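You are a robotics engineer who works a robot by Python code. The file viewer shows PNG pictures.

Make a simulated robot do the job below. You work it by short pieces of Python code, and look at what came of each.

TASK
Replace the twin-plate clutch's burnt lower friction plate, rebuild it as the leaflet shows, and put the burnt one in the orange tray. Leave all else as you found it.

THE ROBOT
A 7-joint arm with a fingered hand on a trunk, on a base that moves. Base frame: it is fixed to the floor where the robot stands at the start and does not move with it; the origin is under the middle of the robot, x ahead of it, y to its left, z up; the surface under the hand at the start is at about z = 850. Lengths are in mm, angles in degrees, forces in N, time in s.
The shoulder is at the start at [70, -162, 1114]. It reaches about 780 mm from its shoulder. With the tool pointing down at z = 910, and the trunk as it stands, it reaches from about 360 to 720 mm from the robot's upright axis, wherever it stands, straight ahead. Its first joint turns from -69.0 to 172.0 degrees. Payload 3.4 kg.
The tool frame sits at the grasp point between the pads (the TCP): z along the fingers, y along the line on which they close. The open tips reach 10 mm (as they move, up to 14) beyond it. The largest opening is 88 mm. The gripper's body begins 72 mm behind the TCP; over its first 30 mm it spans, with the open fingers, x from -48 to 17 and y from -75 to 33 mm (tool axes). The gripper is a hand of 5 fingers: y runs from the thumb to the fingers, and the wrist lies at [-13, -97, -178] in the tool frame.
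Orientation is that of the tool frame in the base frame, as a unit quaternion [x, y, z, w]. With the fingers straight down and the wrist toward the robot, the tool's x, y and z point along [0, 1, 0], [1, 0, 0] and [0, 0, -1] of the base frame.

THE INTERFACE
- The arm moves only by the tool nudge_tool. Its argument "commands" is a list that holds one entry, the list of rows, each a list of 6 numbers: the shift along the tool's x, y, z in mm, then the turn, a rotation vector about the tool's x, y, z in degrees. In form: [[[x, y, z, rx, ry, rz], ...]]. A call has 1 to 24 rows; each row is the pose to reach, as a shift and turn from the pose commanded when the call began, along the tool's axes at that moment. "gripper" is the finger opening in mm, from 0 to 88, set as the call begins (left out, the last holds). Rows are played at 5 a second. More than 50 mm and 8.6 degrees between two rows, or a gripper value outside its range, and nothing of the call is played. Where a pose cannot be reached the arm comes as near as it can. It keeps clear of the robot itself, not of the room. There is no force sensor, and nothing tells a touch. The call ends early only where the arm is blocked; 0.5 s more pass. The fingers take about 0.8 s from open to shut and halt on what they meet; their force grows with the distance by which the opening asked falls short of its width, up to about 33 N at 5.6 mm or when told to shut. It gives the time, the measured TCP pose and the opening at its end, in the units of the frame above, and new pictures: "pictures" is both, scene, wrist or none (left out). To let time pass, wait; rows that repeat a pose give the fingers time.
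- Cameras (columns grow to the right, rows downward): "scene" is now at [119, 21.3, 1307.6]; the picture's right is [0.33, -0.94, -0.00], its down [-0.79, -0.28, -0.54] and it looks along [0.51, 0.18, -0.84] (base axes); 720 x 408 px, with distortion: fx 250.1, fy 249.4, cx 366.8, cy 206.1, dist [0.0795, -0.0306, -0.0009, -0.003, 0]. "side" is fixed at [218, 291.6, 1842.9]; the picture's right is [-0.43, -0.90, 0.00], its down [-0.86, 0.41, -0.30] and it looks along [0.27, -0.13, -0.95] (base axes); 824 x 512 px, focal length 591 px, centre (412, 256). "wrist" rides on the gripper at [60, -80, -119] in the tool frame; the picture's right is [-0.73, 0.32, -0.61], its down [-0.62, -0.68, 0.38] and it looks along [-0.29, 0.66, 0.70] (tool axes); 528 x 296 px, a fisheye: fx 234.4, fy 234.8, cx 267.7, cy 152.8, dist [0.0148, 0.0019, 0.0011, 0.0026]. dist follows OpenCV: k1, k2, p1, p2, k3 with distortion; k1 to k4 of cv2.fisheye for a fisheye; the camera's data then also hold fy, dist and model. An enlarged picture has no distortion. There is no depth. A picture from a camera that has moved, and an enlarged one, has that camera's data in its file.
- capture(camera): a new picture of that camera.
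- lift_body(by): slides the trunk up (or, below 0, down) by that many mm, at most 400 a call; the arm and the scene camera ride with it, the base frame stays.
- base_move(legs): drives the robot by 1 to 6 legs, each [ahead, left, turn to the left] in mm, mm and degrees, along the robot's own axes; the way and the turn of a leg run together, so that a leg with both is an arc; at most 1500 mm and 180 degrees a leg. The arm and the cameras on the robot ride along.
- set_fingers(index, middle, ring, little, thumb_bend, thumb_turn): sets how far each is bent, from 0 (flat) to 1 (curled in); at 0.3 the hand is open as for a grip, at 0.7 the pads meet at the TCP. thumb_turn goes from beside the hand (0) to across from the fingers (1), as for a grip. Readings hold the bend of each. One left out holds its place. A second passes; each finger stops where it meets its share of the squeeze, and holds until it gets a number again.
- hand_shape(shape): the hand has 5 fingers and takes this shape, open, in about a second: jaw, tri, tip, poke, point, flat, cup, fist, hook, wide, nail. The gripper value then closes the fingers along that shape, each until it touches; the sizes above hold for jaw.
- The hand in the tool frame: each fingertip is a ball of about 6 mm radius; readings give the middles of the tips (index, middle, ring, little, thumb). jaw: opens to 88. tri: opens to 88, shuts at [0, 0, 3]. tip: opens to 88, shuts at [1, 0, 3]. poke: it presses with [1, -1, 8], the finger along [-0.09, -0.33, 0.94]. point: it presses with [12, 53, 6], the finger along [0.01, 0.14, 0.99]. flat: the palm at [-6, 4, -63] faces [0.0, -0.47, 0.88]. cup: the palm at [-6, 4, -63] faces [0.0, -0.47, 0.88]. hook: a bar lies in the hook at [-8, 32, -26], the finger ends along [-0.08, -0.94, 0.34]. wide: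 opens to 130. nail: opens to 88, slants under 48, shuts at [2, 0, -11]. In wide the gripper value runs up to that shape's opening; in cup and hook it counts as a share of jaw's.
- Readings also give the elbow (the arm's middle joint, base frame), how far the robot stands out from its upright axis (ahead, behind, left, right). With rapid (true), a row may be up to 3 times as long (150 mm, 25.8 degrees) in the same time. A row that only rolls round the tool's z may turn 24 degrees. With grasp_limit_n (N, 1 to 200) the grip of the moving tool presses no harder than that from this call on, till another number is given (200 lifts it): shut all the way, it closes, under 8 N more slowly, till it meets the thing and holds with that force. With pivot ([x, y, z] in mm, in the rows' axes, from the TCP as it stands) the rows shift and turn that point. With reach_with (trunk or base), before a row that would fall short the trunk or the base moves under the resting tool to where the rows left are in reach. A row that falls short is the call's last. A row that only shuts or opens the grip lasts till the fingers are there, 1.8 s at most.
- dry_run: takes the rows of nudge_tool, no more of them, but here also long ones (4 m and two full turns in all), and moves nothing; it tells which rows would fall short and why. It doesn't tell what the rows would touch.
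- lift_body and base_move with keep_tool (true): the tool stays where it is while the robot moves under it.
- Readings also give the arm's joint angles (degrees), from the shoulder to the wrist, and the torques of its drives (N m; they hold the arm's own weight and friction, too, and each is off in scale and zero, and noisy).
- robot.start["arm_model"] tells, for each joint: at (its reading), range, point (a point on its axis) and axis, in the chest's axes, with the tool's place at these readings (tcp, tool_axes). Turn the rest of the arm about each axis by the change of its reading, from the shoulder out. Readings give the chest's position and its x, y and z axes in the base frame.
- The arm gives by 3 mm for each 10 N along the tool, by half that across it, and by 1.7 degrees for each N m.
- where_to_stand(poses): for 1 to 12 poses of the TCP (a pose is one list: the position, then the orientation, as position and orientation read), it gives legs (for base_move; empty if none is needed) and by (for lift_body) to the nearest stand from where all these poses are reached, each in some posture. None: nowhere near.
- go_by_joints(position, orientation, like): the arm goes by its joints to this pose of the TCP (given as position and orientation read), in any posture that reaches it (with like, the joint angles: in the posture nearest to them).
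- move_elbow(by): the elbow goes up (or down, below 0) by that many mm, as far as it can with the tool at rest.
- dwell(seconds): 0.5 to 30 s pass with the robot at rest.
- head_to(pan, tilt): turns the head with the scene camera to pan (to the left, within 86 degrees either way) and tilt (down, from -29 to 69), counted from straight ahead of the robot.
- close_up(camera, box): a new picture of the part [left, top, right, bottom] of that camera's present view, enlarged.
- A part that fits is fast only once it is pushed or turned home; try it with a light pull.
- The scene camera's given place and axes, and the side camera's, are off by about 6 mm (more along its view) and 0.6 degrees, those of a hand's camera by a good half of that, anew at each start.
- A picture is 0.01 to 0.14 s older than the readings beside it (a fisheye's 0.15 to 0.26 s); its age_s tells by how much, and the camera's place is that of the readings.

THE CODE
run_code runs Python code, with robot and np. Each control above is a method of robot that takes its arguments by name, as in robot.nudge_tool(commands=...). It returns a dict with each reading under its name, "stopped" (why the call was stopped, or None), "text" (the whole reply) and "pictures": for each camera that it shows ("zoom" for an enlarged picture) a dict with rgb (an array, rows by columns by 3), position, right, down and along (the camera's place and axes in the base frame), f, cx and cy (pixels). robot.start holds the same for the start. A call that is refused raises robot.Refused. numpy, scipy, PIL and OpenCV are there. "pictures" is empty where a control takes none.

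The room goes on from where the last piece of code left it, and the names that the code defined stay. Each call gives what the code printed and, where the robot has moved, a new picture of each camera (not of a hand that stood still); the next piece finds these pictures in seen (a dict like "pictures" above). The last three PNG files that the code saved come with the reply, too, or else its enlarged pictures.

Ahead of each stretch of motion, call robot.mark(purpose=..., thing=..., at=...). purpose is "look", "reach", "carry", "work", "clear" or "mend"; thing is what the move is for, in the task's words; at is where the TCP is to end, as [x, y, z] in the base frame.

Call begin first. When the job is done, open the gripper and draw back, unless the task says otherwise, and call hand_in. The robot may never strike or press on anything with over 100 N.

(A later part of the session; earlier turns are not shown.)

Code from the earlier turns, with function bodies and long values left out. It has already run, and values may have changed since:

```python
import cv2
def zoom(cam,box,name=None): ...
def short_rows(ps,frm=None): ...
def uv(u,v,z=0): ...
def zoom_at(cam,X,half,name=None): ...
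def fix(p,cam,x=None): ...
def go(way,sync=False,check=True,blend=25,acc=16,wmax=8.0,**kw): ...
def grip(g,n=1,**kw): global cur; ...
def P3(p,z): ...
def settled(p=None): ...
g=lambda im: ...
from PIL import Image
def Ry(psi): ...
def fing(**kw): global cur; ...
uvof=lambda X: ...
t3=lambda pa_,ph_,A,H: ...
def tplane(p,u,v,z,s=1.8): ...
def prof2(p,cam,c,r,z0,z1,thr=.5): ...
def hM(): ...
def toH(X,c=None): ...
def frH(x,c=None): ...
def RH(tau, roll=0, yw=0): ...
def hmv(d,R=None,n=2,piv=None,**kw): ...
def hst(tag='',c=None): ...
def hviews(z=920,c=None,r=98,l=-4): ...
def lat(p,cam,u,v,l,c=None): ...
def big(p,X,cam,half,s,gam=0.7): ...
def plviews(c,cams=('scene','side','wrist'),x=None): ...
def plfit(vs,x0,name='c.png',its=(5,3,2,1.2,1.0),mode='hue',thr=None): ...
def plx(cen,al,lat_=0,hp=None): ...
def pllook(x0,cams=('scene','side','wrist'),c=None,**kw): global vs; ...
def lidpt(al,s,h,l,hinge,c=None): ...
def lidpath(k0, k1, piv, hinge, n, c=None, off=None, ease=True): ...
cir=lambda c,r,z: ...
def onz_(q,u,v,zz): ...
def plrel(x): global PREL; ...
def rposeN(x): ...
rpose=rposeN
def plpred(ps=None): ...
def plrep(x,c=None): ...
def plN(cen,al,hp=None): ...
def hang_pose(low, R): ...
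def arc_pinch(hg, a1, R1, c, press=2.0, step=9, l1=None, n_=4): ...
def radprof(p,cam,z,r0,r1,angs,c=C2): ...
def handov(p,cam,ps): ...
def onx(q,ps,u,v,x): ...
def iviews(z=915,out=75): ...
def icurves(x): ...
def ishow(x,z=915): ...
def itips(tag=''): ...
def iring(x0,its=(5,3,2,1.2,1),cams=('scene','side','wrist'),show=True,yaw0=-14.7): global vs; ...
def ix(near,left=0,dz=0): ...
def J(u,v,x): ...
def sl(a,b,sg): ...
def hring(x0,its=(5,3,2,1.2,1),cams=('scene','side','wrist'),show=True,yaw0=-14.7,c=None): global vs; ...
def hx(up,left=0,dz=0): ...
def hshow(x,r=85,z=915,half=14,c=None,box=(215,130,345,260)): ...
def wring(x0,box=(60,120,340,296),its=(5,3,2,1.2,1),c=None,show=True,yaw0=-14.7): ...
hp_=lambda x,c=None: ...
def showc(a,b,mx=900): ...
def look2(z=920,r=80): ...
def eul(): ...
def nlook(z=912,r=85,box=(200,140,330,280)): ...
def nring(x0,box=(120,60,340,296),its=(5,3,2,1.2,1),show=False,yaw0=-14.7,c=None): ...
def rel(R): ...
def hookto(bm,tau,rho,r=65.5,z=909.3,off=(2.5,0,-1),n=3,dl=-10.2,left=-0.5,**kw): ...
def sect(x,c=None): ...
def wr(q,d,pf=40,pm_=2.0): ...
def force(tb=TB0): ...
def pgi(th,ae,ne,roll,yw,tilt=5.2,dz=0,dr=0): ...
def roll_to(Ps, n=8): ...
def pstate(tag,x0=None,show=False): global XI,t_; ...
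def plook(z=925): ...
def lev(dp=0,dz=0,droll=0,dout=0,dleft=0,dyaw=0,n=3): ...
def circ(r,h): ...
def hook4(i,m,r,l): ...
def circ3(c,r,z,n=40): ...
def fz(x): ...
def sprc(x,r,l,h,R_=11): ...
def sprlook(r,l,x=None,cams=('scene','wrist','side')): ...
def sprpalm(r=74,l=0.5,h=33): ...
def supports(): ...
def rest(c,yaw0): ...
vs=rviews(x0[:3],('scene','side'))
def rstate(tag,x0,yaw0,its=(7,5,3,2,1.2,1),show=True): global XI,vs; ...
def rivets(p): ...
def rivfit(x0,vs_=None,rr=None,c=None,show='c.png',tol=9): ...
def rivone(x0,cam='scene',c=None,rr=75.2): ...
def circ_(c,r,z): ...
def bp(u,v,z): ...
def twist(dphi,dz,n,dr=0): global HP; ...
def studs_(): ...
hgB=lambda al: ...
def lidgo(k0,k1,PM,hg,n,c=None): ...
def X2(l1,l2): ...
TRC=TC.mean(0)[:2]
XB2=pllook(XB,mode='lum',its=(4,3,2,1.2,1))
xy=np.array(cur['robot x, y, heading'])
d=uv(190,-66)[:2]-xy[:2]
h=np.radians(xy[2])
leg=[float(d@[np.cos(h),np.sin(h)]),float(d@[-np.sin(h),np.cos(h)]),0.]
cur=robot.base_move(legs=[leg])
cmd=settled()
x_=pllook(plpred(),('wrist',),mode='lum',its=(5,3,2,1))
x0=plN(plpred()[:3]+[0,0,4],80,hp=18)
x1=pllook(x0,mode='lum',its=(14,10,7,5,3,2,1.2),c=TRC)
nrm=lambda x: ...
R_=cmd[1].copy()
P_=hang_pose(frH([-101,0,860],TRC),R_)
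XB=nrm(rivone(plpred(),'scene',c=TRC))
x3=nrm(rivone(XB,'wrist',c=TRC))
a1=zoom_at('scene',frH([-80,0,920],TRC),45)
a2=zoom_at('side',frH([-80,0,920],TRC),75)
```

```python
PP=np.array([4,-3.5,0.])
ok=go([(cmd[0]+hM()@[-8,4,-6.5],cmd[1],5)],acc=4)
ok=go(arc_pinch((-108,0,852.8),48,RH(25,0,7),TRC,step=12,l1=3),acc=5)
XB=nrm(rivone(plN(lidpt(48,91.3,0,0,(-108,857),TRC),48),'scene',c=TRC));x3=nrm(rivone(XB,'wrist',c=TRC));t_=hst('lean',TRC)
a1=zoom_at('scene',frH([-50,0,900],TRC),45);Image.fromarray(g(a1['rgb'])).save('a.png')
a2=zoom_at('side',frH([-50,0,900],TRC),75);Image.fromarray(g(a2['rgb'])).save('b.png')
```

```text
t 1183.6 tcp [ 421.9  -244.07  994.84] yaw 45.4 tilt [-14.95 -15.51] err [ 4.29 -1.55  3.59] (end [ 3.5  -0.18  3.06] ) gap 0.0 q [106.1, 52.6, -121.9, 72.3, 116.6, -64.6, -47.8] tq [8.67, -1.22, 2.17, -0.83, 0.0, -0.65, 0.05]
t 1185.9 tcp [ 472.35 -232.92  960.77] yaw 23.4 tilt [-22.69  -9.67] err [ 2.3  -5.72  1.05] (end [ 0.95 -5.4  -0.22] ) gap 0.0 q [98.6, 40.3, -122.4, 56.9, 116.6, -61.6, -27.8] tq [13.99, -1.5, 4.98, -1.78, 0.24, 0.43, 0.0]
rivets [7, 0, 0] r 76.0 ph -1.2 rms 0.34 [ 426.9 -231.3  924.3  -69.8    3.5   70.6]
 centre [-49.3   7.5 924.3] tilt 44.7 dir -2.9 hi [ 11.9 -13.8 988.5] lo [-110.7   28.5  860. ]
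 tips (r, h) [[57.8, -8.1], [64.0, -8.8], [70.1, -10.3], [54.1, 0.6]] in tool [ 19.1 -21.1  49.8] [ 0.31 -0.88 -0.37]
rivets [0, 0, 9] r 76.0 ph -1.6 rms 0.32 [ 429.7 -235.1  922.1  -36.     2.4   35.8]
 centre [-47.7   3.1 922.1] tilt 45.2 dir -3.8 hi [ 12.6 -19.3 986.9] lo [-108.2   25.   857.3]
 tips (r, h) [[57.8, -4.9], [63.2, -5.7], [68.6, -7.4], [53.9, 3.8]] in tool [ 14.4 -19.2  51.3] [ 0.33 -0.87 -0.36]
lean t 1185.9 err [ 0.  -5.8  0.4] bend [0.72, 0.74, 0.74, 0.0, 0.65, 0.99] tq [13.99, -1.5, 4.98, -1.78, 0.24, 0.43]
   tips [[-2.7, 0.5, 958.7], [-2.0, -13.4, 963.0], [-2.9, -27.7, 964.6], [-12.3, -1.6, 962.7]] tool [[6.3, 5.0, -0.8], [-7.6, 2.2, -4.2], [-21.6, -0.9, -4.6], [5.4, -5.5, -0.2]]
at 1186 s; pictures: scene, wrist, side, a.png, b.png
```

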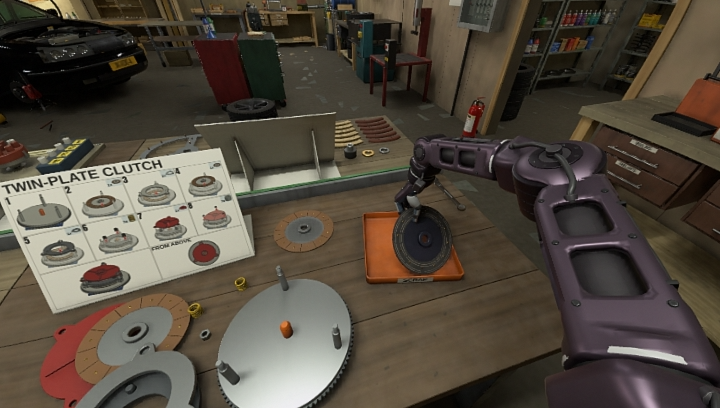

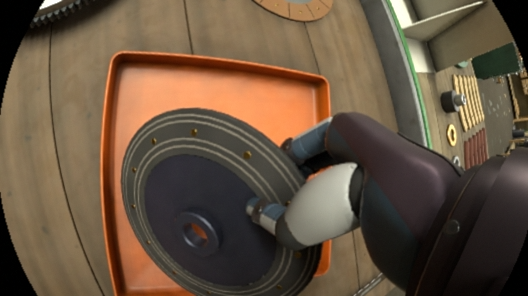

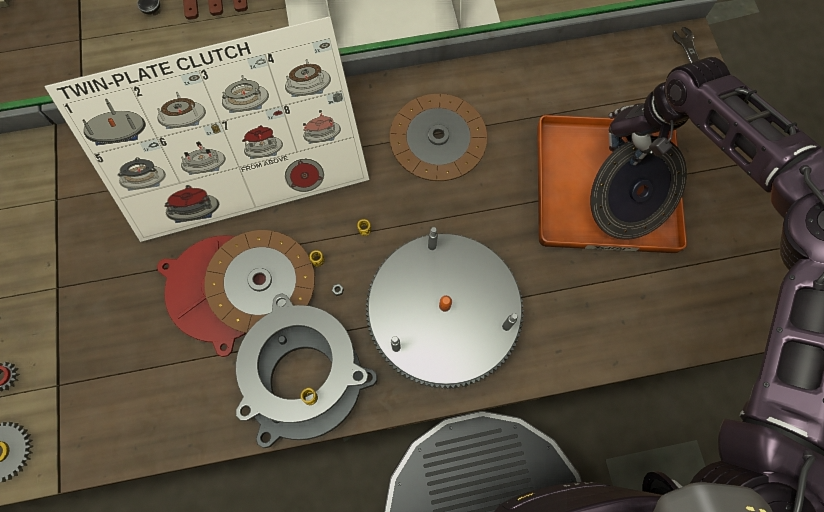

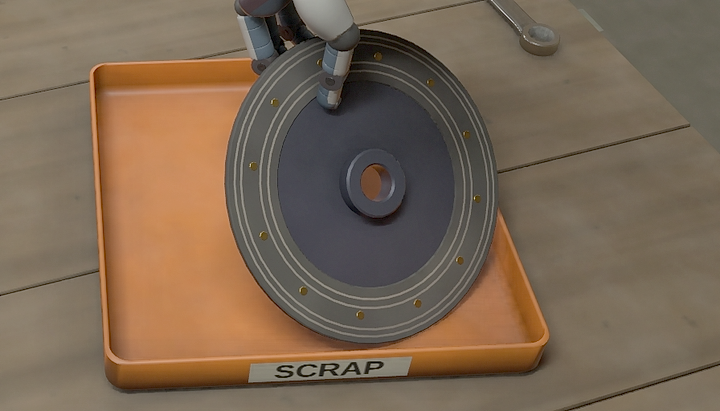

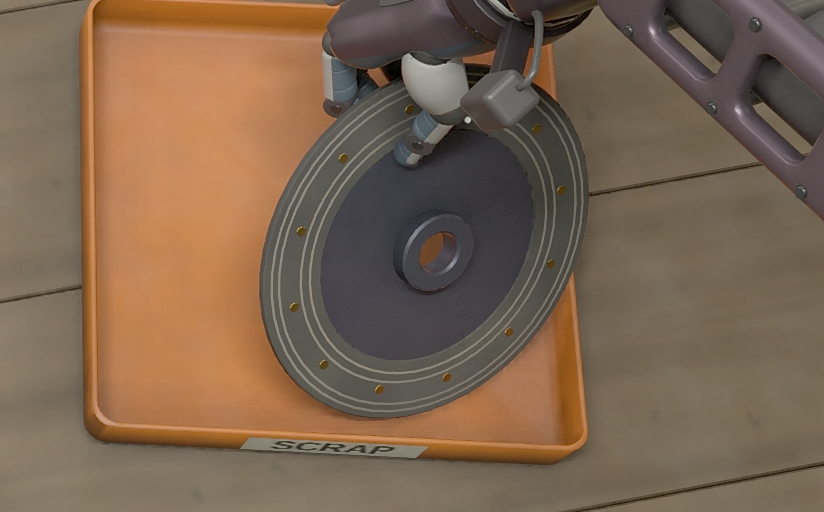

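```python
ok=go(arc_pinch((-114,0,854.5),24,RH(27,3,7),TRC,step=12,l1=8),acc=5)
XB=nrm(rivone(plN(lidpt(24,91.3,0,0,(-113,858),TRC),24,hp=2),'scene',c=TRC));t_=hst('lean',TRC)
cc,R=rpose(XB);assert np.degrees(np.arccos(R[2,2]))<31
fing(thumb_bend=0.0,thumb_turn=1.0)
XB=nrm(rivone(XB,'scene',c=TRC));x3=nrm(rivone(XB,'wrist',c=TRC));t_=hst('open',TRC)
a1=zoom_at('scene',frH([0,0,890],TRC),45);Image.fromarray(g(a1['rgb'])).save('a.png')
b=zoom('wrist',[200,100,360,260]);Image.fromarray(g(b['rgb'])).save('b.png')
```

```text
t 1187.7 tcp [ 499.92 -217.72  915.54] yaw 21.8 tilt [-24.77 -13.03] err [ 0.31 -4.22  1.95] (end [-0.31 -3.1   1.71] ) gap 0.0 q [91.3, 29.2, -124.5, 42.4, 118.7, -60.7, -29.9] tq [14.08, -0.12, 3.06, -1.73, 0.1, 1.1, -0.13]
rivets [11, 0, 0] r 76.0 ph 7.4 rms 5.39 [ 442.6 -222.8  899.3  -49.5  -24.   117.7]
 centre [-31.9  11.3 899.3] tilt 25.1 dir 25.8 hi [ 49.6  25.5 938. ] lo [-113.4   -2.4  860.7]
 tips (r, h) [[60.1, -11.1], [64.9, -11.9], [71.3, -11.6], [54.6, -1.4]] in tool [ 18.  -40.3  40. ] [-0.06 -0.81 -0.58]
lean t 1187.7 err [-1.  -3.5  1.8] bend [0.72, 0.72, 0.7, 0.0, 0.63, 1.0] tq [14.08, -0.12, 3.06, -1.73, 0.1, 1.1]
   tips [[27.4, 8.1, 914.1], [30.5, -5.0, 913.7], [32.5, -18.0, 913.9], [17.5, -0.2, 919.7]] tool [[6.9, 3.8, -1.0], [-6.4, 5.6, -0.8], [-19.6, 6.2, -0.7], [-0.4, -8.2, -0.3]]
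1188.6 bend [0.72, 0.71, 0.7, 0.0, 0.13, 0.98] tips [[7.0, 4.9, 0.2], [-6.8, 6.1, -1.0], [-18.3, 7.2, -1.0], [1.4, -57.4, -1.7]] None
rivets [11, 0, 0] r 76.0 ph 6.8 rms 0.04 [ 442.1 -224.9  897.1  -11.1   -5.4   27.9]
 centre [-33.    9.5 897.1] tilt 23.9 dir 26.0 hi [ 49.3  23.7 934. ] lo [-115.3   -4.4  860.1]
 tips (r, h) [[60.5, -13.6], [66.3, -12.9], [72.3, -13.0], [26.5, 36.6]] in tool [ 18.6 -43.2  37.6] [-0.07 -0.78 -0.62]
rivets [0, 0, 7] r 76.0 ph 6.6 rms 0.04 [ 445.3 -227.7  893.1  -13.5   -6.5   33.2]
 centre [-30.7   5.8 893.1] tilt 24.2 dir 25.6 hi [ 51.5  19.3 930.6] lo [-112.7   -8.   855.6]
 tips (r, h) [[59.7, -9.7], [64.8, -9.0], [70.2, -9.1], [24.8, 40.8]] in tool [ 14.9 -39.6  40.5] [-0.07 -0.79 -0.61]
open t 1188.6 err [-0.9 -5.7 -2.3] bend [0.72, 0.71, 0.7, 0.0, 0.13, 0.98] tq [15.29, -0.19, 3.79, -1.93, 0.14, 0.13]
   tips [[27.9, 5.9, 908.5], [31.2, -7.5, 909.7], [33.6, -18.8, 909.8], [-25.5, -4.7, 939.4]] tool [[7.0, 4.9, 0.2], [-6.8, 6.1, -1.0], [-18.3, 7.2, -1.0], [1.4, -57.4, -1.7]]
at 1189 s; pictures: scene, wrist, side, a.png, b.png
```

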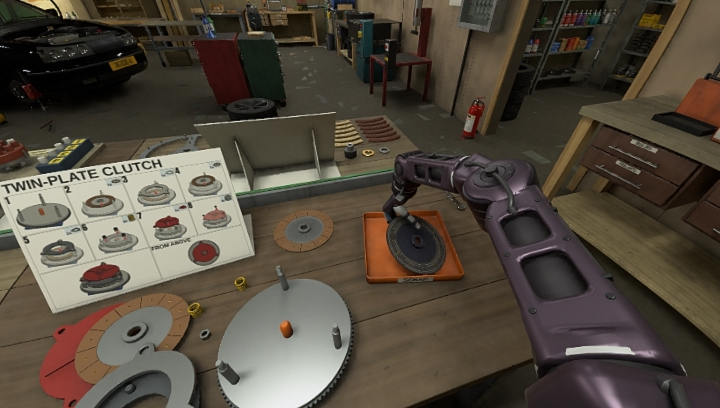

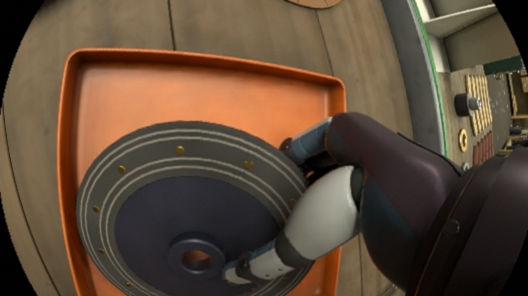

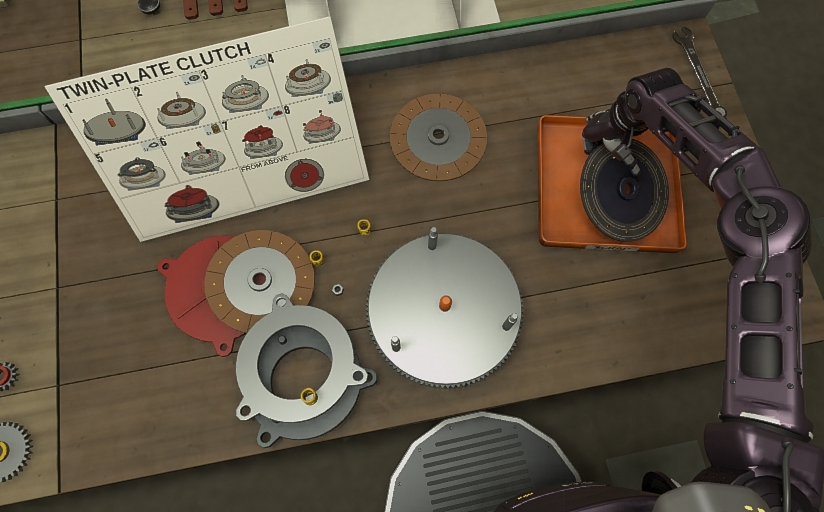

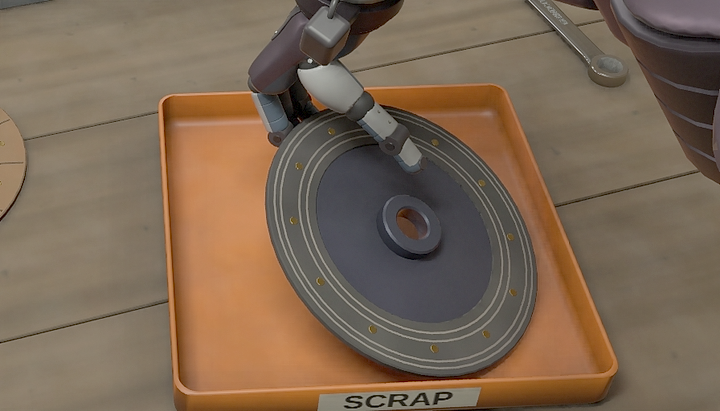

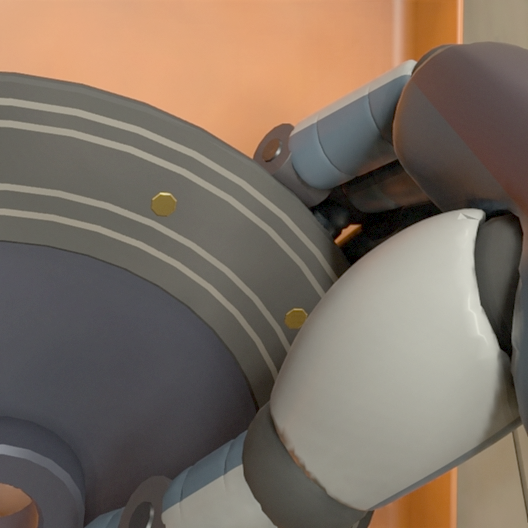

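```python
fing(little=0.52,thumb_bend=0.0,thumb_turn=0.2);t_=hst('aside',TRC);print(cur['fingertips'][3])
PMi=np.array([-6.8,6,-1.])
def tipway(L,piv,c): return [(frH(p,c)-R@piv,R,st_,6) for p,R,st_ in L]
way=tipway([((44,-1,892),RH(20,2,4),9),((56,-1,875),RH(12,1,2),7),((66,-1,864.5),RH(3,0,0),4)],PMi,TRC)
ok=go(way,acc=4);t_=hst('low',TRC)
XB=nrm(rivone(plN(frH([-23,9,866],TRC),5),'scene',c=TRC))
a1=zoom_at('scene',frH([40,0,870],TRC),30);Image.fromarray(g(a1['rgb'])).save('a.png')
b=zoom('wrist',[200,100,360,260]);Image.fromarray(g(b['rgb'])).save('b.png')
```

```text
1189.9 bend [0.72, 0.71, 0.7, 0.51, 0.07, 0.51] tips [[7.0, 4.9, 0.2], [-6.8, 6.1, -1.0], [-18.3, 7.2, -1.0], [58.7, -59.3, -23.2]] None
aside t 1189.9 err [-0.9 -5.8 -2.4] bend [0.72, 0.71, 0.7, 0.51, 0.07, 0.51] tq [15.64, -0.82, 3.69, -2.31, 0.13, 0.02]
   tips [[27.9, 5.9, 908.4], [31.2, -7.5, 909.6], [33.5, -18.8, 909.7], [-24.5, 54.1, 956.1]] tool [[7.0, 4.9, 0.2], [-6.8, 6.1, -1.0], [-18.3, 7.2, -1.0], [58.7, -59.3, -23.2]]
[-36.7, 28.1, -10.0]
t 1192.8 tcp [ 535.26 -205.7   862.37] yaw 16.2 tilt [-2.83 -0.77] err [ 2.93 -3.24 -1.44] (end [ 1.67 -2.84 -3.02] ) gap 91.3 q [80.3, 38.9, -112.1, 51.3, 121.9, -32.3, -32.7] tq [14.15, 1.15, 4.09, -1.06, 0.15, 0.41, 0.02]
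low t 1192.8 err [ 1.4 -3.6 -2.2] bend [0.72, 0.72, 0.7, 0.52, 0.04, 0.19] tq [14.15, 1.15, 4.09, -1.06, 0.15, 0.41]
   tips [[64.5, 9.1, 861.6], [66.8, -4.5, 862.3], [67.5, -17.1, 862.7], [16.1, 85.3, 917.2]] tool [[6.9, 3.2, -0.2], [-6.7, 5.4, -1.0], [-19.3, 6.1, -1.4], [83.1, -48.0, -53.1]]
rivets [8, 0, 0] r 76.0 ph -12.9 rms 4.81 [ 467.5 -237.2  836.9  -37.2   31.3  366.9]
 centre [-12.   -9.5 836.9] tilt 7.5 dir -40.1 hi [ 38.3 -84.8 848.9] lo [-61.9  66.  824.9]
 tips (r, h) [[79.8, 21.0], [80.4, 20.0], [81.7, 18.9], [92.1, 87.9]] in tool [-11.7 -71.9  28.4] [ 0.11 -0.12 -0.99]
at 1193 s; pictures: scene, wrist, side, a.png, b.png
```

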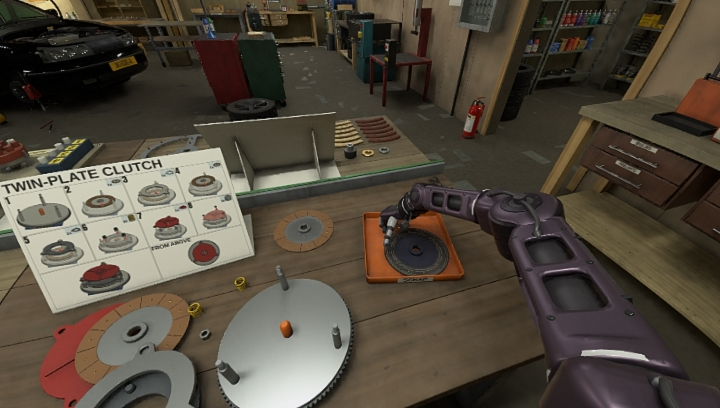

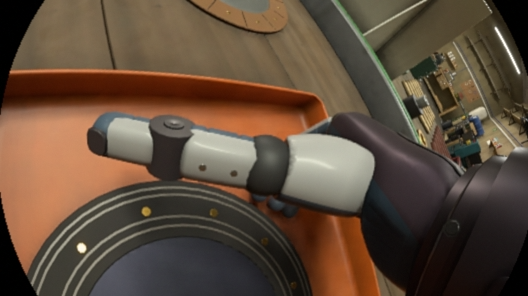

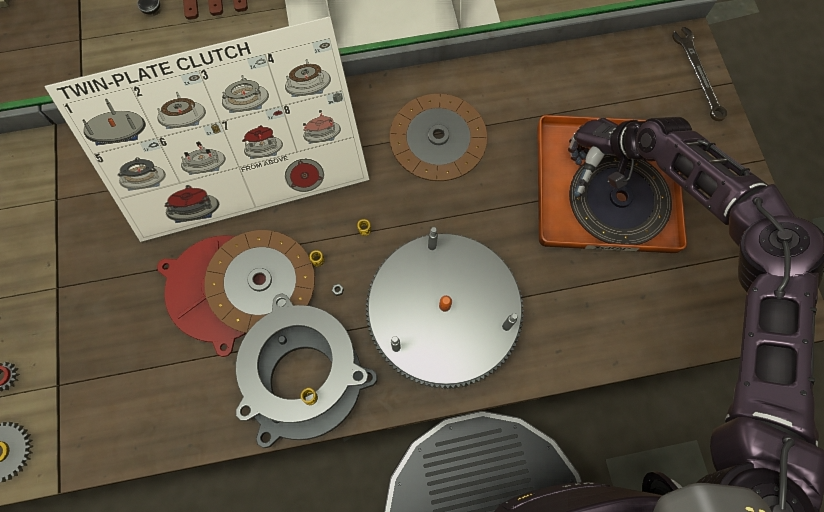

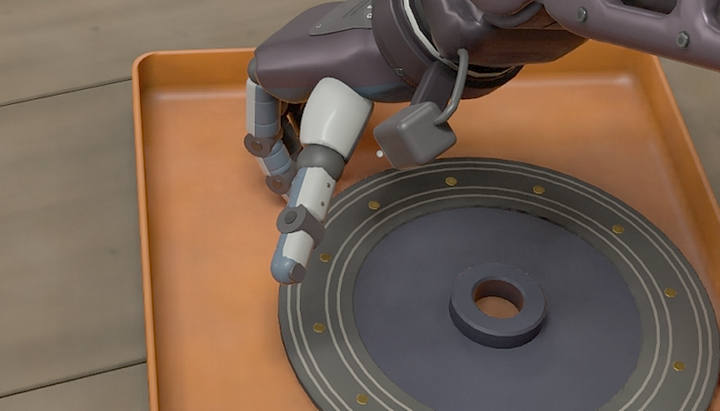

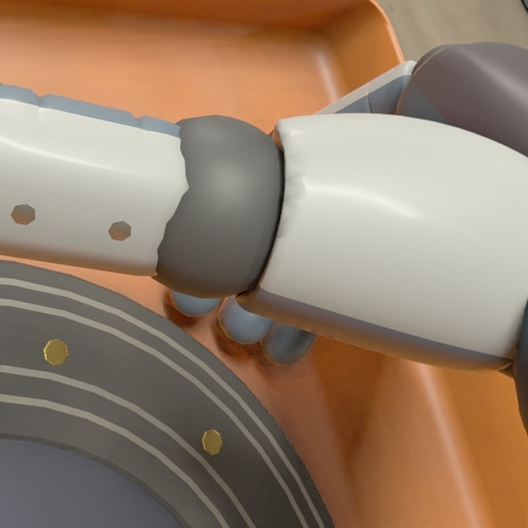

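```python
robot.mark(purpose='clear',thing='burnt friction plate',at=[float(x) for x in cmd[0]+[0,0,70]])
ok=go([(cmd[0]+hM()@[5,0,12],cmd[1],10,5),(cmd[0]+hM()@[5,25,75],cmd[1],25)],acc=8)
cur=robot.hand_shape(shape='tip');print(cur['fingertips'],cur['bend'],cur['opening'] if 'opening' in cur else None)
XS=pllook(np.array([699.9,8,850.5,0,0.]),('scene','side'),its=(5,3,2,1.2,1))
for v_ in vs:
    x_,n_,e_=plfit([v_],XS,name=None);o=fix(v_[1],v_[0])['position'];c_=x_[:3]+(x_[:3]-o)*(850.5-x_[2])/(x_[2]-o[2]);print(v_[0],x_.round(1),c_.round(1))
for ps_ in(-13.5,0):
    R_=Ry(ps_);P_=np.array([699.9,8,857])-R_@[5,49,2]
    print(ps_,short_rows([(P_+[0,0,50],R_),(P_,R_)],cmd)[1][:400])
a1=zoom_at('side',P3(TRC,860),90);Image.fromarray(g(a1['rgb'])).save('a.png')
```

```text
t 1194.6 tcp [ 532.09 -183.23  937.03] yaw 16.3 tilt [-2.83 -0.86] err [ 1.93 -6.17 -1.79] (end [ 1.94 -5.44 -1.42] ) gap 91.1 q [94.6, 42.6, -120.9, 67.0, 114.5, -32.9, -16.1] tq [13.08, -1.7, 5.05, -1.75, 0.23, 0.36, -0.08]
[[1.7, 46.0, 3.2], [-8.0, -2.7, -38.1], [-21.6, -6.5, -42.7], [-31.3, -7.2, -48.0], [5.8, -51.6, 0.3]] [0.32, 0.92, 0.92, 0.93, 0.3, 0.93] None
plate [697.7   9.5 854.5  -0.2   0.3] 877 0.19
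 centre [ 252.4 -219.4  854.5] tilt 0.4 dir 119.3 hi [ 231.9 -130.4  855.1] lo [ 273.2 -308.3  854. ]
 tips (r, h) [[215.5, 77.6], [258.5, 121.3], [269.2, 126.2], [295.5, 85.4]] in tool [138.  216.9  71.4] [-0.01 -0.05 -1.  ]
scene [696.8   9.9 855.2  -0.4   0.4] [701.6   8.8 850.5]
side [696.6  10.  857.   -0.3   0.2] [699.8   8.1 850.5]
-13.5 every row is in reach
fingertips at the last pose, as now bent (base frame): [[698.0, 2.0, 854.0], [648.0, 3.0, 895.0], [641.0, -8.0, 900.0], [638.0, -18.0, 905.0], [605.0, 28.0, 856.0]]
0 every row is in reach
fingertips at the last pose, as now bent (base frame): [[699.0, 1.0, 854.0], [650.0, -9.0, 895.0], [646.0, -22.0, 900.0], [645.0, -32.0, 905.0], [602.0, 5.0, 856.0]]
at 1195 s; pictures: scene, wrist, side, c.png, a.png
```

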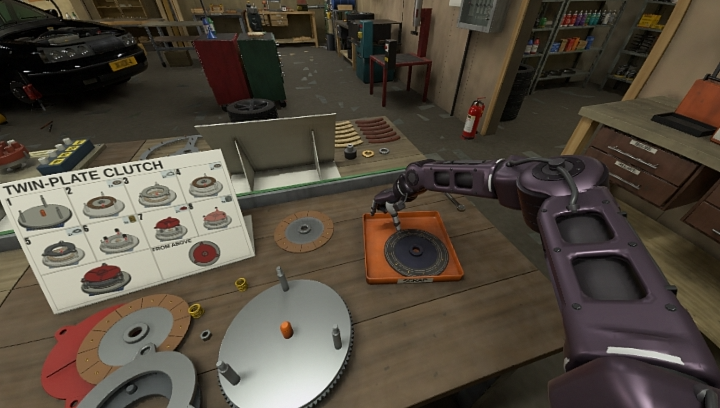

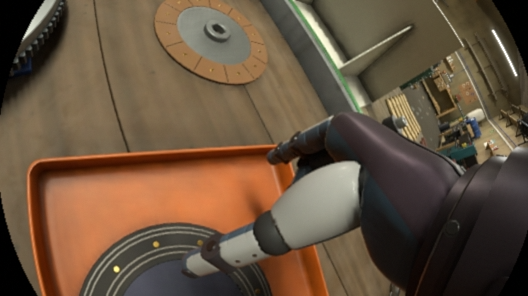

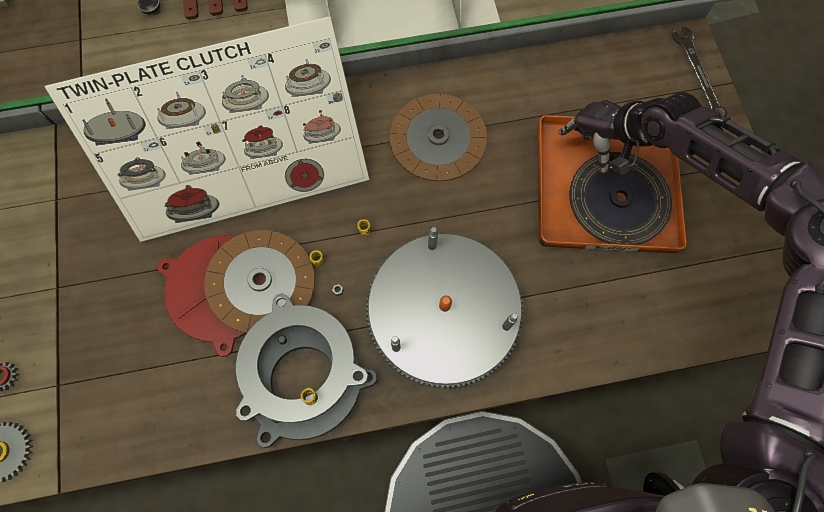

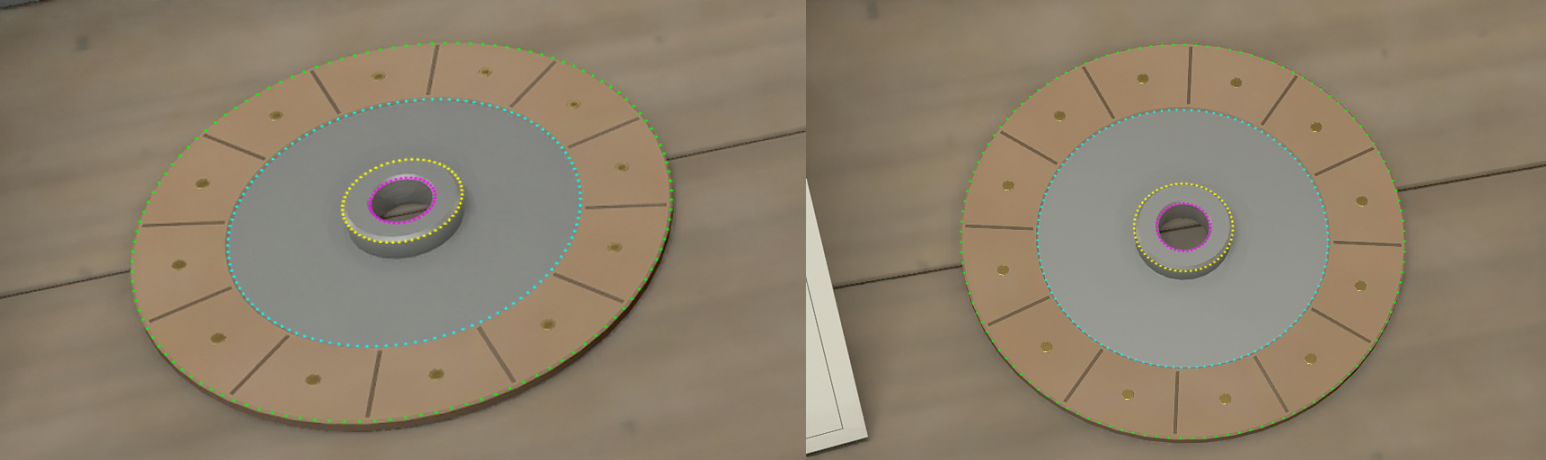

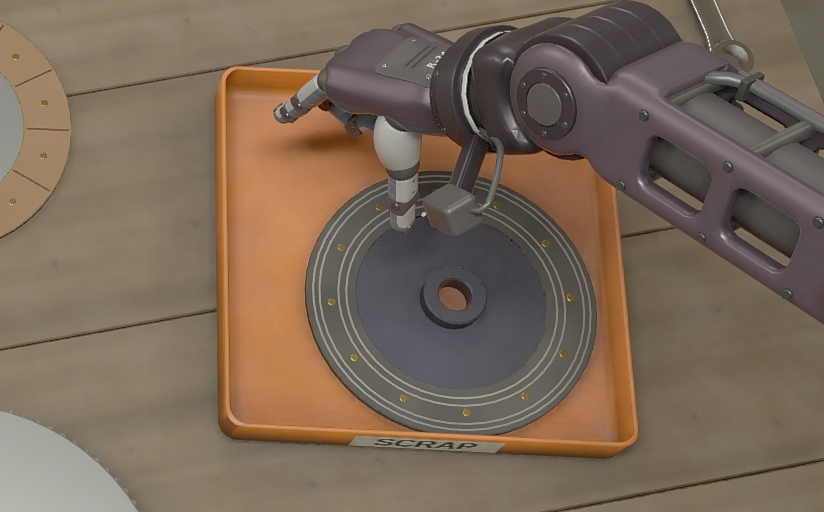

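```python
CS=np.array([699.5,8.5]);HP=-13.5;R_=Ry(HP);IT=np.array([2.5,47.,3.])
P_=P3(CS,878)-R_@IT
robot.mark(purpose='reach',thing='spare friction plate (bore and rim)',at=[float(x) for x in P_-[0,0,22]])
ok=go([(P_+[-20,-20,55],R_,35,40),(P_,R_,12)],acc=8,gripper=88)
t_=hst('hover',CS)
XS=pllook(np.r_[CS,850.5,0,0.],('wrist',),c=CS,its=(5,3,2,1.2,1))
a1=zoom_at('scene',frH([-45,0,875],CS),20);Image.fromarray(cv2.resize(g(a1['rgb']),None,fx=1.5,fy=1.5,interpolation=cv2.INTER_CUBIC)).save('a.png')
b=zoom('wrist',[225,100,325,200]);Image.fromarray(cv2.resize(g(b['rgb']),None,fx=1.5,fy=1.5,interpolation=cv2.INTER_CUBIC)).save('b.png')
```

```text
t 1198.8 tcp [655.12  14.54 879.03] yaw -13.6 tilt [0.09 0.03] err [ 1.91 -2.5  -1.97] (end [ 1.38 -2.94 -3.  ] ) gap 79.3 q [80.0, -0.3, -116.8, 31.1, 78.9, -38.5, 48.6] tq [15.58, -1.56, 2.92, -1.95, -0.22, 0.39, 0.03]
hover t 1198.8 err [ 2.3 -2.2 -2.5] bend [0.32, 0.93, 0.95, 0.96, 0.34, 0.98] tq [15.58, -1.56, 2.92, -1.95, -0.22, 0.39]
   tips [[2.5, -3.7, 875.6], [-47.4, -11.6, 917.5], [-50.4, -25.6, 923.5], [-96.3, -4.3, 878.1]] tool [[1.1, 47.2, 2.9], [-6.9, -2.6, -39.0], [-20.9, -5.6, -45.0], [0.2, -51.6, 0.3]]
plate [697.7   9.6 852.1  -0.2   0.5] 266 0.1
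 centre [ -2.    0.6 852.1] tilt 0.6 dir 107.0 hi [-48.5  79.2 853. ] lo [ 44.2 -78.1 851.2]
 tips (r, h) [[6.2, 23.7], [47.1, 65.4], [55.1, 71.4], [94.5, 25.7]] in tool [ 5.6 42.6 26.5] [-0.01  0.01 -1.  ]
at 1201 s; pictures: scene, wrist, side, c.png, a.png, b.png
```

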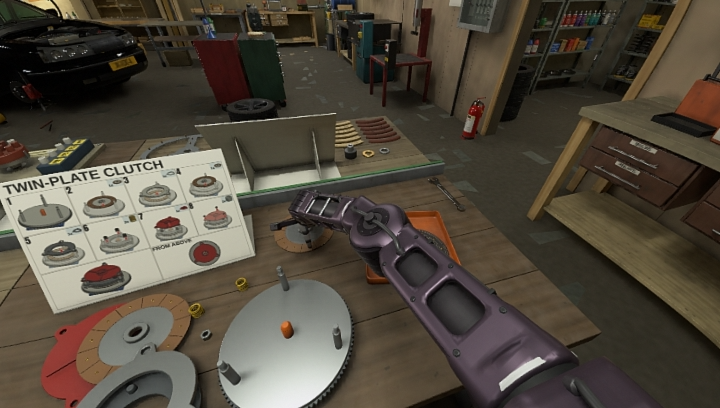

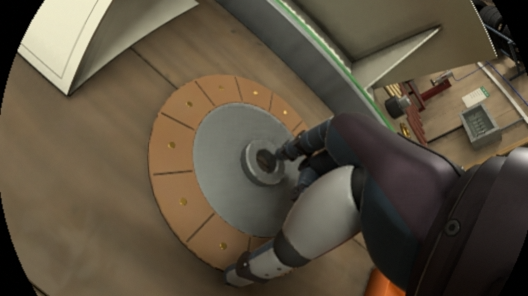

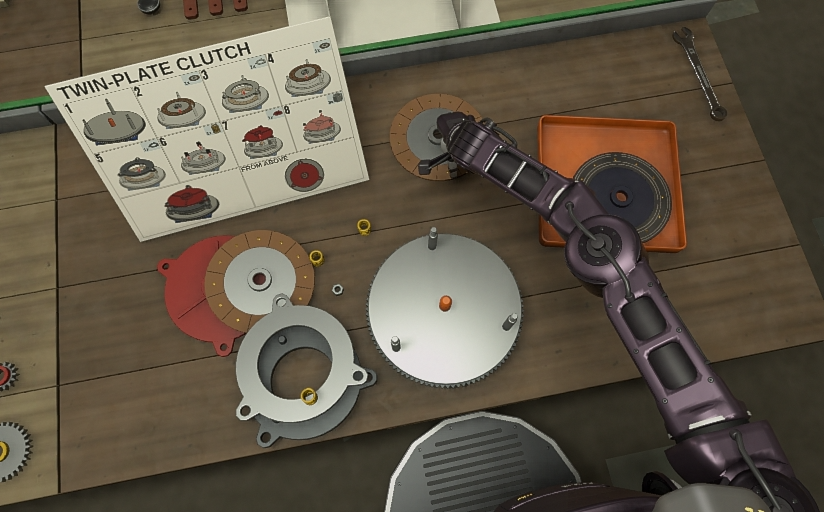

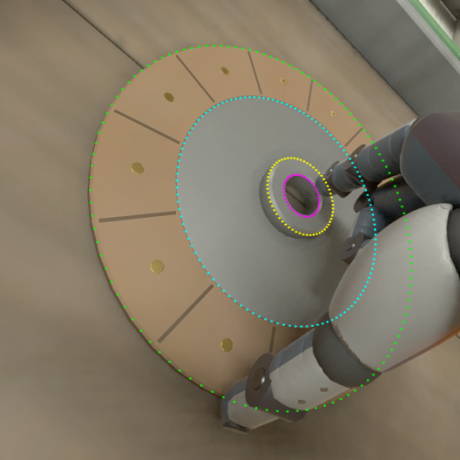

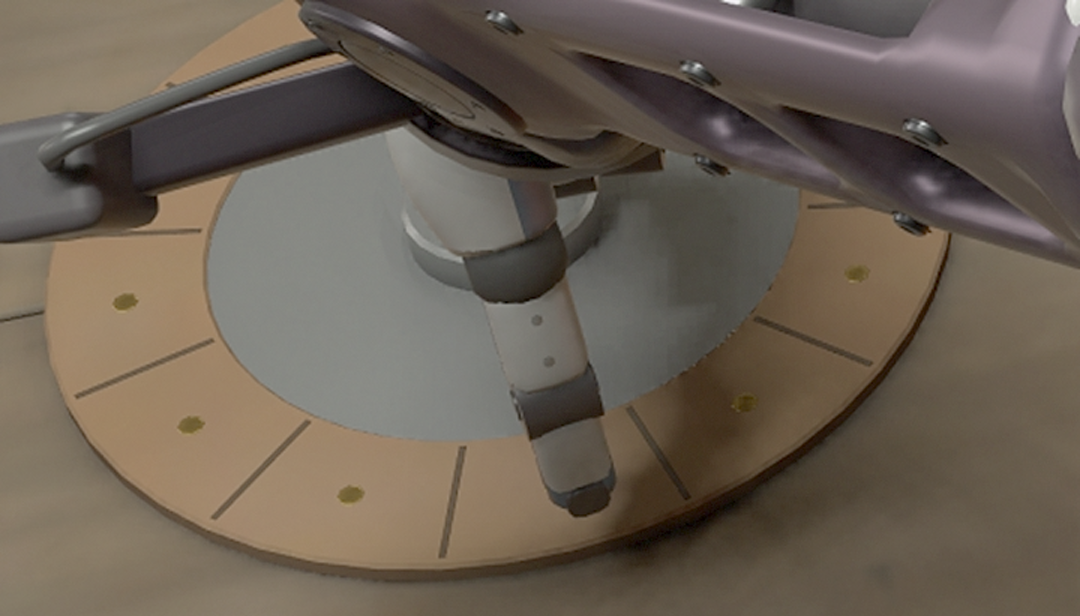

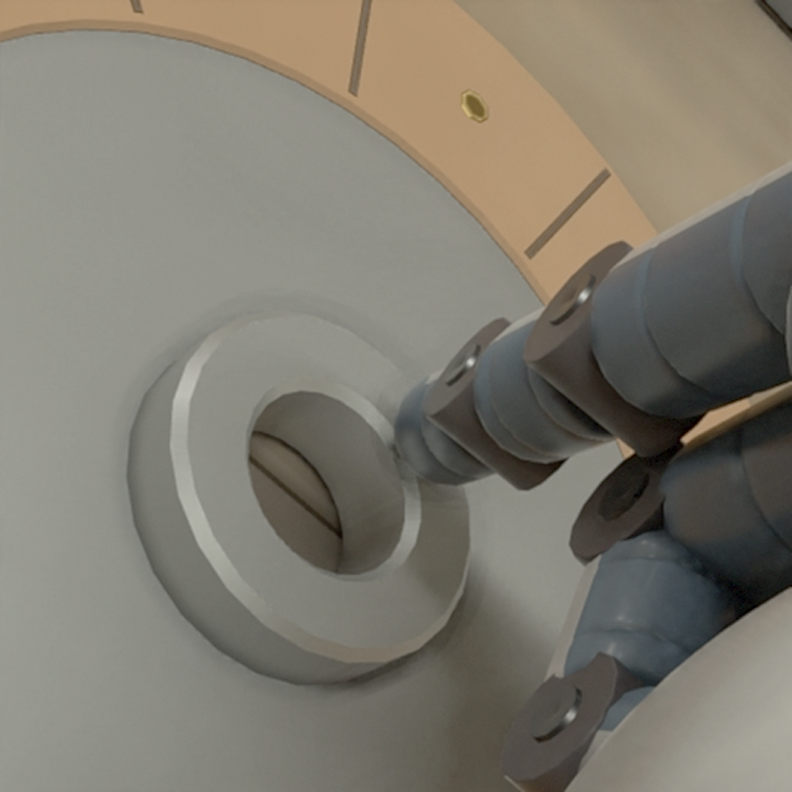

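```python
CS=np.array([698.7,8.7]);t_=hst('',CS);IT=np.array(cur['fingertips'][0])
hmv([-1.5-t_[0,0],0.3-t_[0,1],870.5-t_[0,2]],RH(-2),n=3,piv=IT);t_=hst('over',CS)
hmv([-1.5-t_[0,0],0-t_[0,1],-7],n=3);t_=hst('in',CS)
b=zoom('wrist',[225,100,325,200]);Image.fromarray(cv2.resize(g(b['rgb']),None,fx=1.5,fy=1.5,interpolation=cv2.INTER_CUBIC)).save('b.png')
c=zoom('wrist',[200,236,280,296]);Image.fromarray(cv2.resize(g(c['rgb']),None,fx=1.2,fy=1.2,interpolation=cv2.INTER_CUBIC)).save('c.png')
```

```text
t 1198.8 err [ 2.4 -2.3 -2.4] bend [0.32, 0.93, 0.95, 0.96, 0.34, 0.98] tq [15.58, -1.56, 2.92, -1.95, -0.22, 0.39]
   tips [[3.4, -3.8, 875.7], [-46.4, -11.7, 917.6], [-49.5, -25.7, 923.6], [-95.4, -4.5, 878.2]] tool [[1.1, 47.2, 2.9], [-6.9, -2.6, -39.0], [-20.9, -5.6, -45.0], [0.2, -51.6, 0.3]]
over t 1203.8 err [ 2.3 -3.5 -3.1] bend [0.31, 0.93, 0.95, 0.96, 0.34, 0.98] tq [15.89, -0.5, 2.8, -1.71, -0.17, 0.3]
   tips [[-1.0, -0.3, 871.3], [-52.9, -8.8, 909.9], [-56.1, -22.8, 915.8], [-100.5, -1.6, 868.9]] tool [[1.6, 47.9, 1.4], [-6.9, -2.6, -39.0], [-20.9, -5.6, -45.0], [0.2, -51.6, 0.3]]
in t 1205.0 err [ 2.4 -4.6 -2. ] bend [0.31, 0.93, 0.95, 0.96, 0.34, 0.98] tq [15.09, -1.64, 3.29, -1.9, -0.09, 0.3]
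   tips [[-1.3, -1.0, 865.4], [-53.2, -9.5, 904.0], [-56.4, -23.5, 909.9], [-100.8, -2.4, 863.0]] tool [[1.6, 47.9, 1.4], [-6.9, -2.6, -39.0], [-20.9, -5.6, -45.0], [0.2, -51.6, 0.3]]
at 1206 s; pictures: scene, wrist, side, b.png, c.png
```

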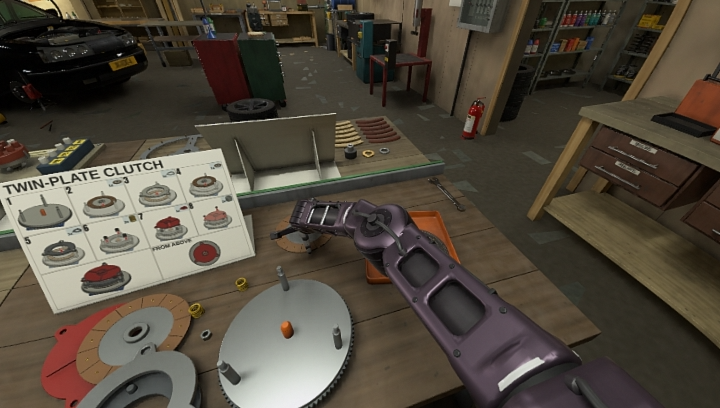

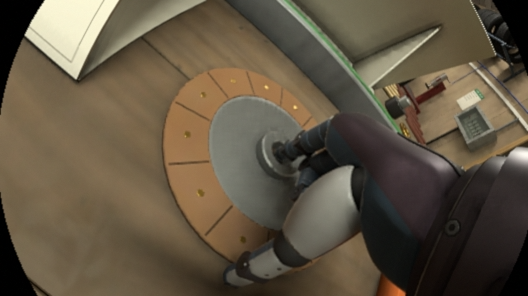

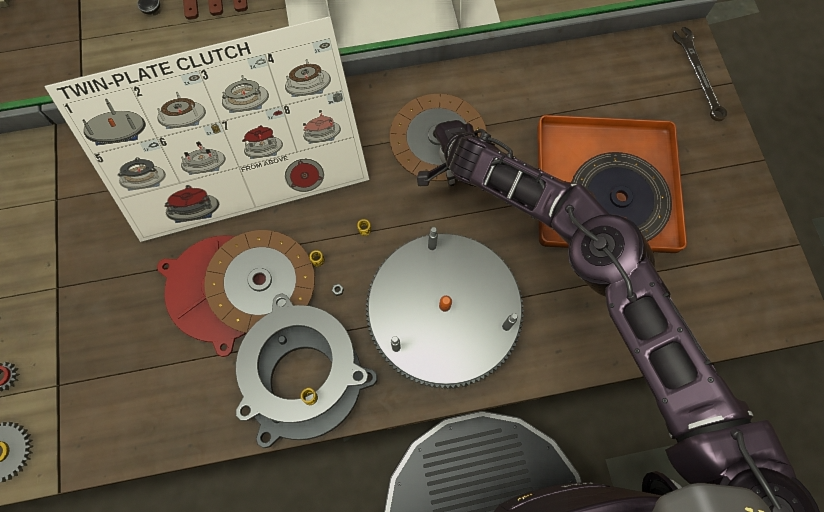

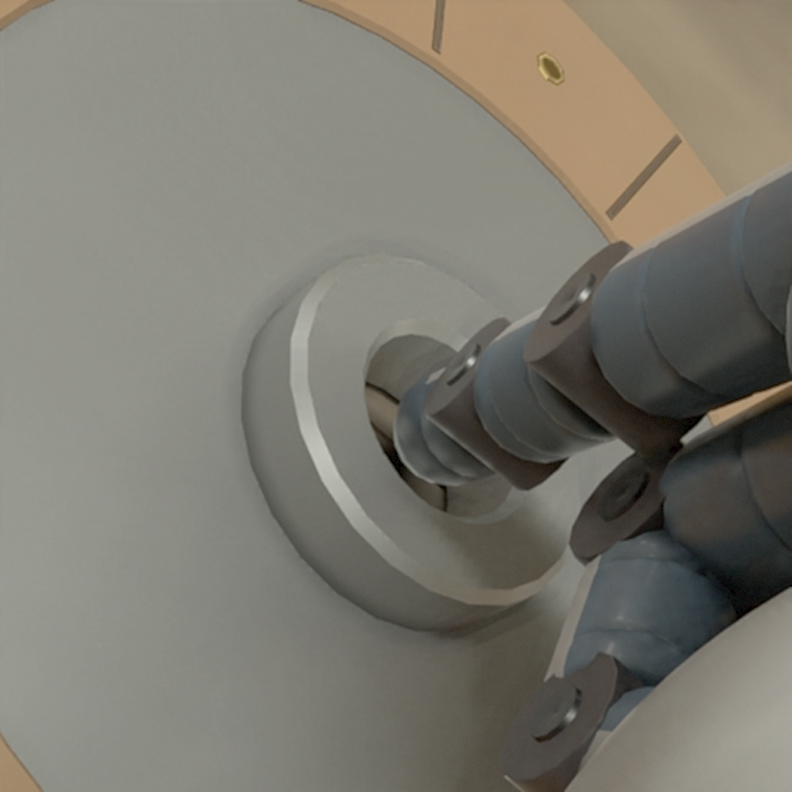

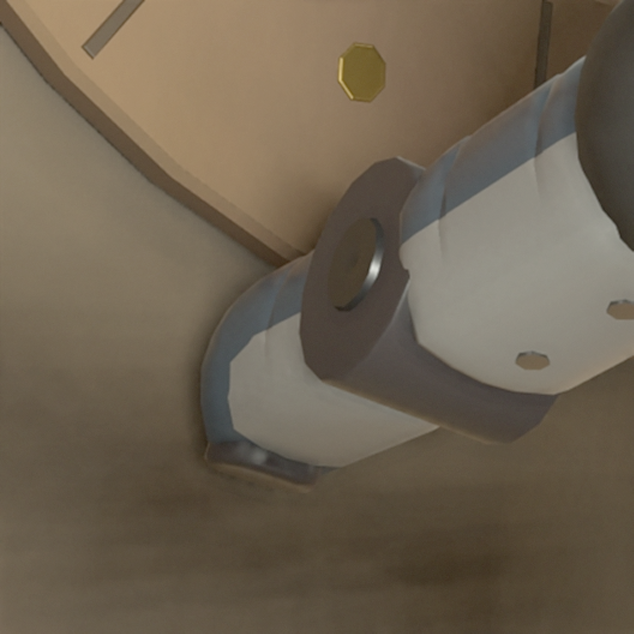

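```python
hmv([0,1,-10],RH(-1),n=4,piv=IT);t_=hst('down',CS)
grip(0,1,grasp_limit_n=200);t_=hst('shut',CS)
XS=pllook(np.r_[CS,850.5,0,0.],('wrist',),c=CS,its=(5,3,2,1.2,1))
b=zoom('wrist',[225,100,325,200]);Image.fromarray(cv2.resize(g(b['rgb']),None,fx=1.5,fy=1.5,interpolation=cv2.INTER_CUBIC)).save('b.png')
c=zoom('wrist',[200,226,280,296]);Image.fromarray(cv2.resize(g(c['rgb']),None,fx=1.2,fy=1.2,interpolation=cv2.INTER_CUBIC)).save('a.png')
```

```text
down t 1210.0 err [ 2.4 -4.4 -0.6] bend [0.3, 0.93, 0.95, 0.96, 0.38, 0.98] tq [12.95, -1.54, 2.4, -1.52, -0.02, 0.04]
   tips [[-0.7, -1.3, 855.9], [-52.4, -8.3, 896.3], [-55.5, -22.3, 902.3], [-99.4, -2.4, 856.8]] tool [[0.0, 48.5, 2.2], [-6.9, -2.6, -39.0], [-20.9, -5.6, -45.0], [-0.8, -50.2, -0.3]]
t 1210.9 tcp [649.99  18.78 859.25] yaw -13.5 tilt [ 0.65 -0.19] err [ 0.83 -4.87  1.31] (end [ 0.54 -4.85 -0.44] ) gap 74.6 q [77.5, -1.1, -117.5, 30.2, 76.1, -36.4, 51.4] tq [12.09, -1.88, 2.19, -1.62, 0.01, 0.04, -0.12]
tips [[0.2, 45.2, 3.4], [-7.4, -3.7, -40.0], [-21.3, -5.5, -47.0], [-31.6, -6.2, -52.2], [0.7, -45.7, 2.5]]
shut t 1210.9 err [ 1.8 -4.6  0.4] bend [0.34, 0.93, 0.95, 0.97, 0.37, 0.98] tq [12.09, -1.88, 2.19, -1.62, 0.01, 0.04]
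   tips [[-4.6, -1.4, 855.5], [-54.0, -8.9, 898.3], [-55.9, -22.8, 905.3], [-95.5, -0.9, 855.4]] tool [[0.2, 45.2, 3.4], [-7.4, -3.7, -40.0], [-21.3, -5.5, -47.0], [0.7, -45.7, 2.5]]
plate [697.7   8.4 852.7  -0.2   0.6] 252 0.1
 centre [ -0.9  -0.5 852.7] tilt 0.7 dir 107.4 hi [-47.4  78.  853.8] lo [ 46.  -78.9 851.6]
 tips (r, h) [[3.9, 2.8], [54.0, 45.4], [59.4, 52.6], [94.7, 2.1]] in tool [ 1.  48.9  6.2] [-0.01  0.02 -1.  ]
at 1211 s; pictures: scene, wrist, side, c.png, b.png, a.png
```

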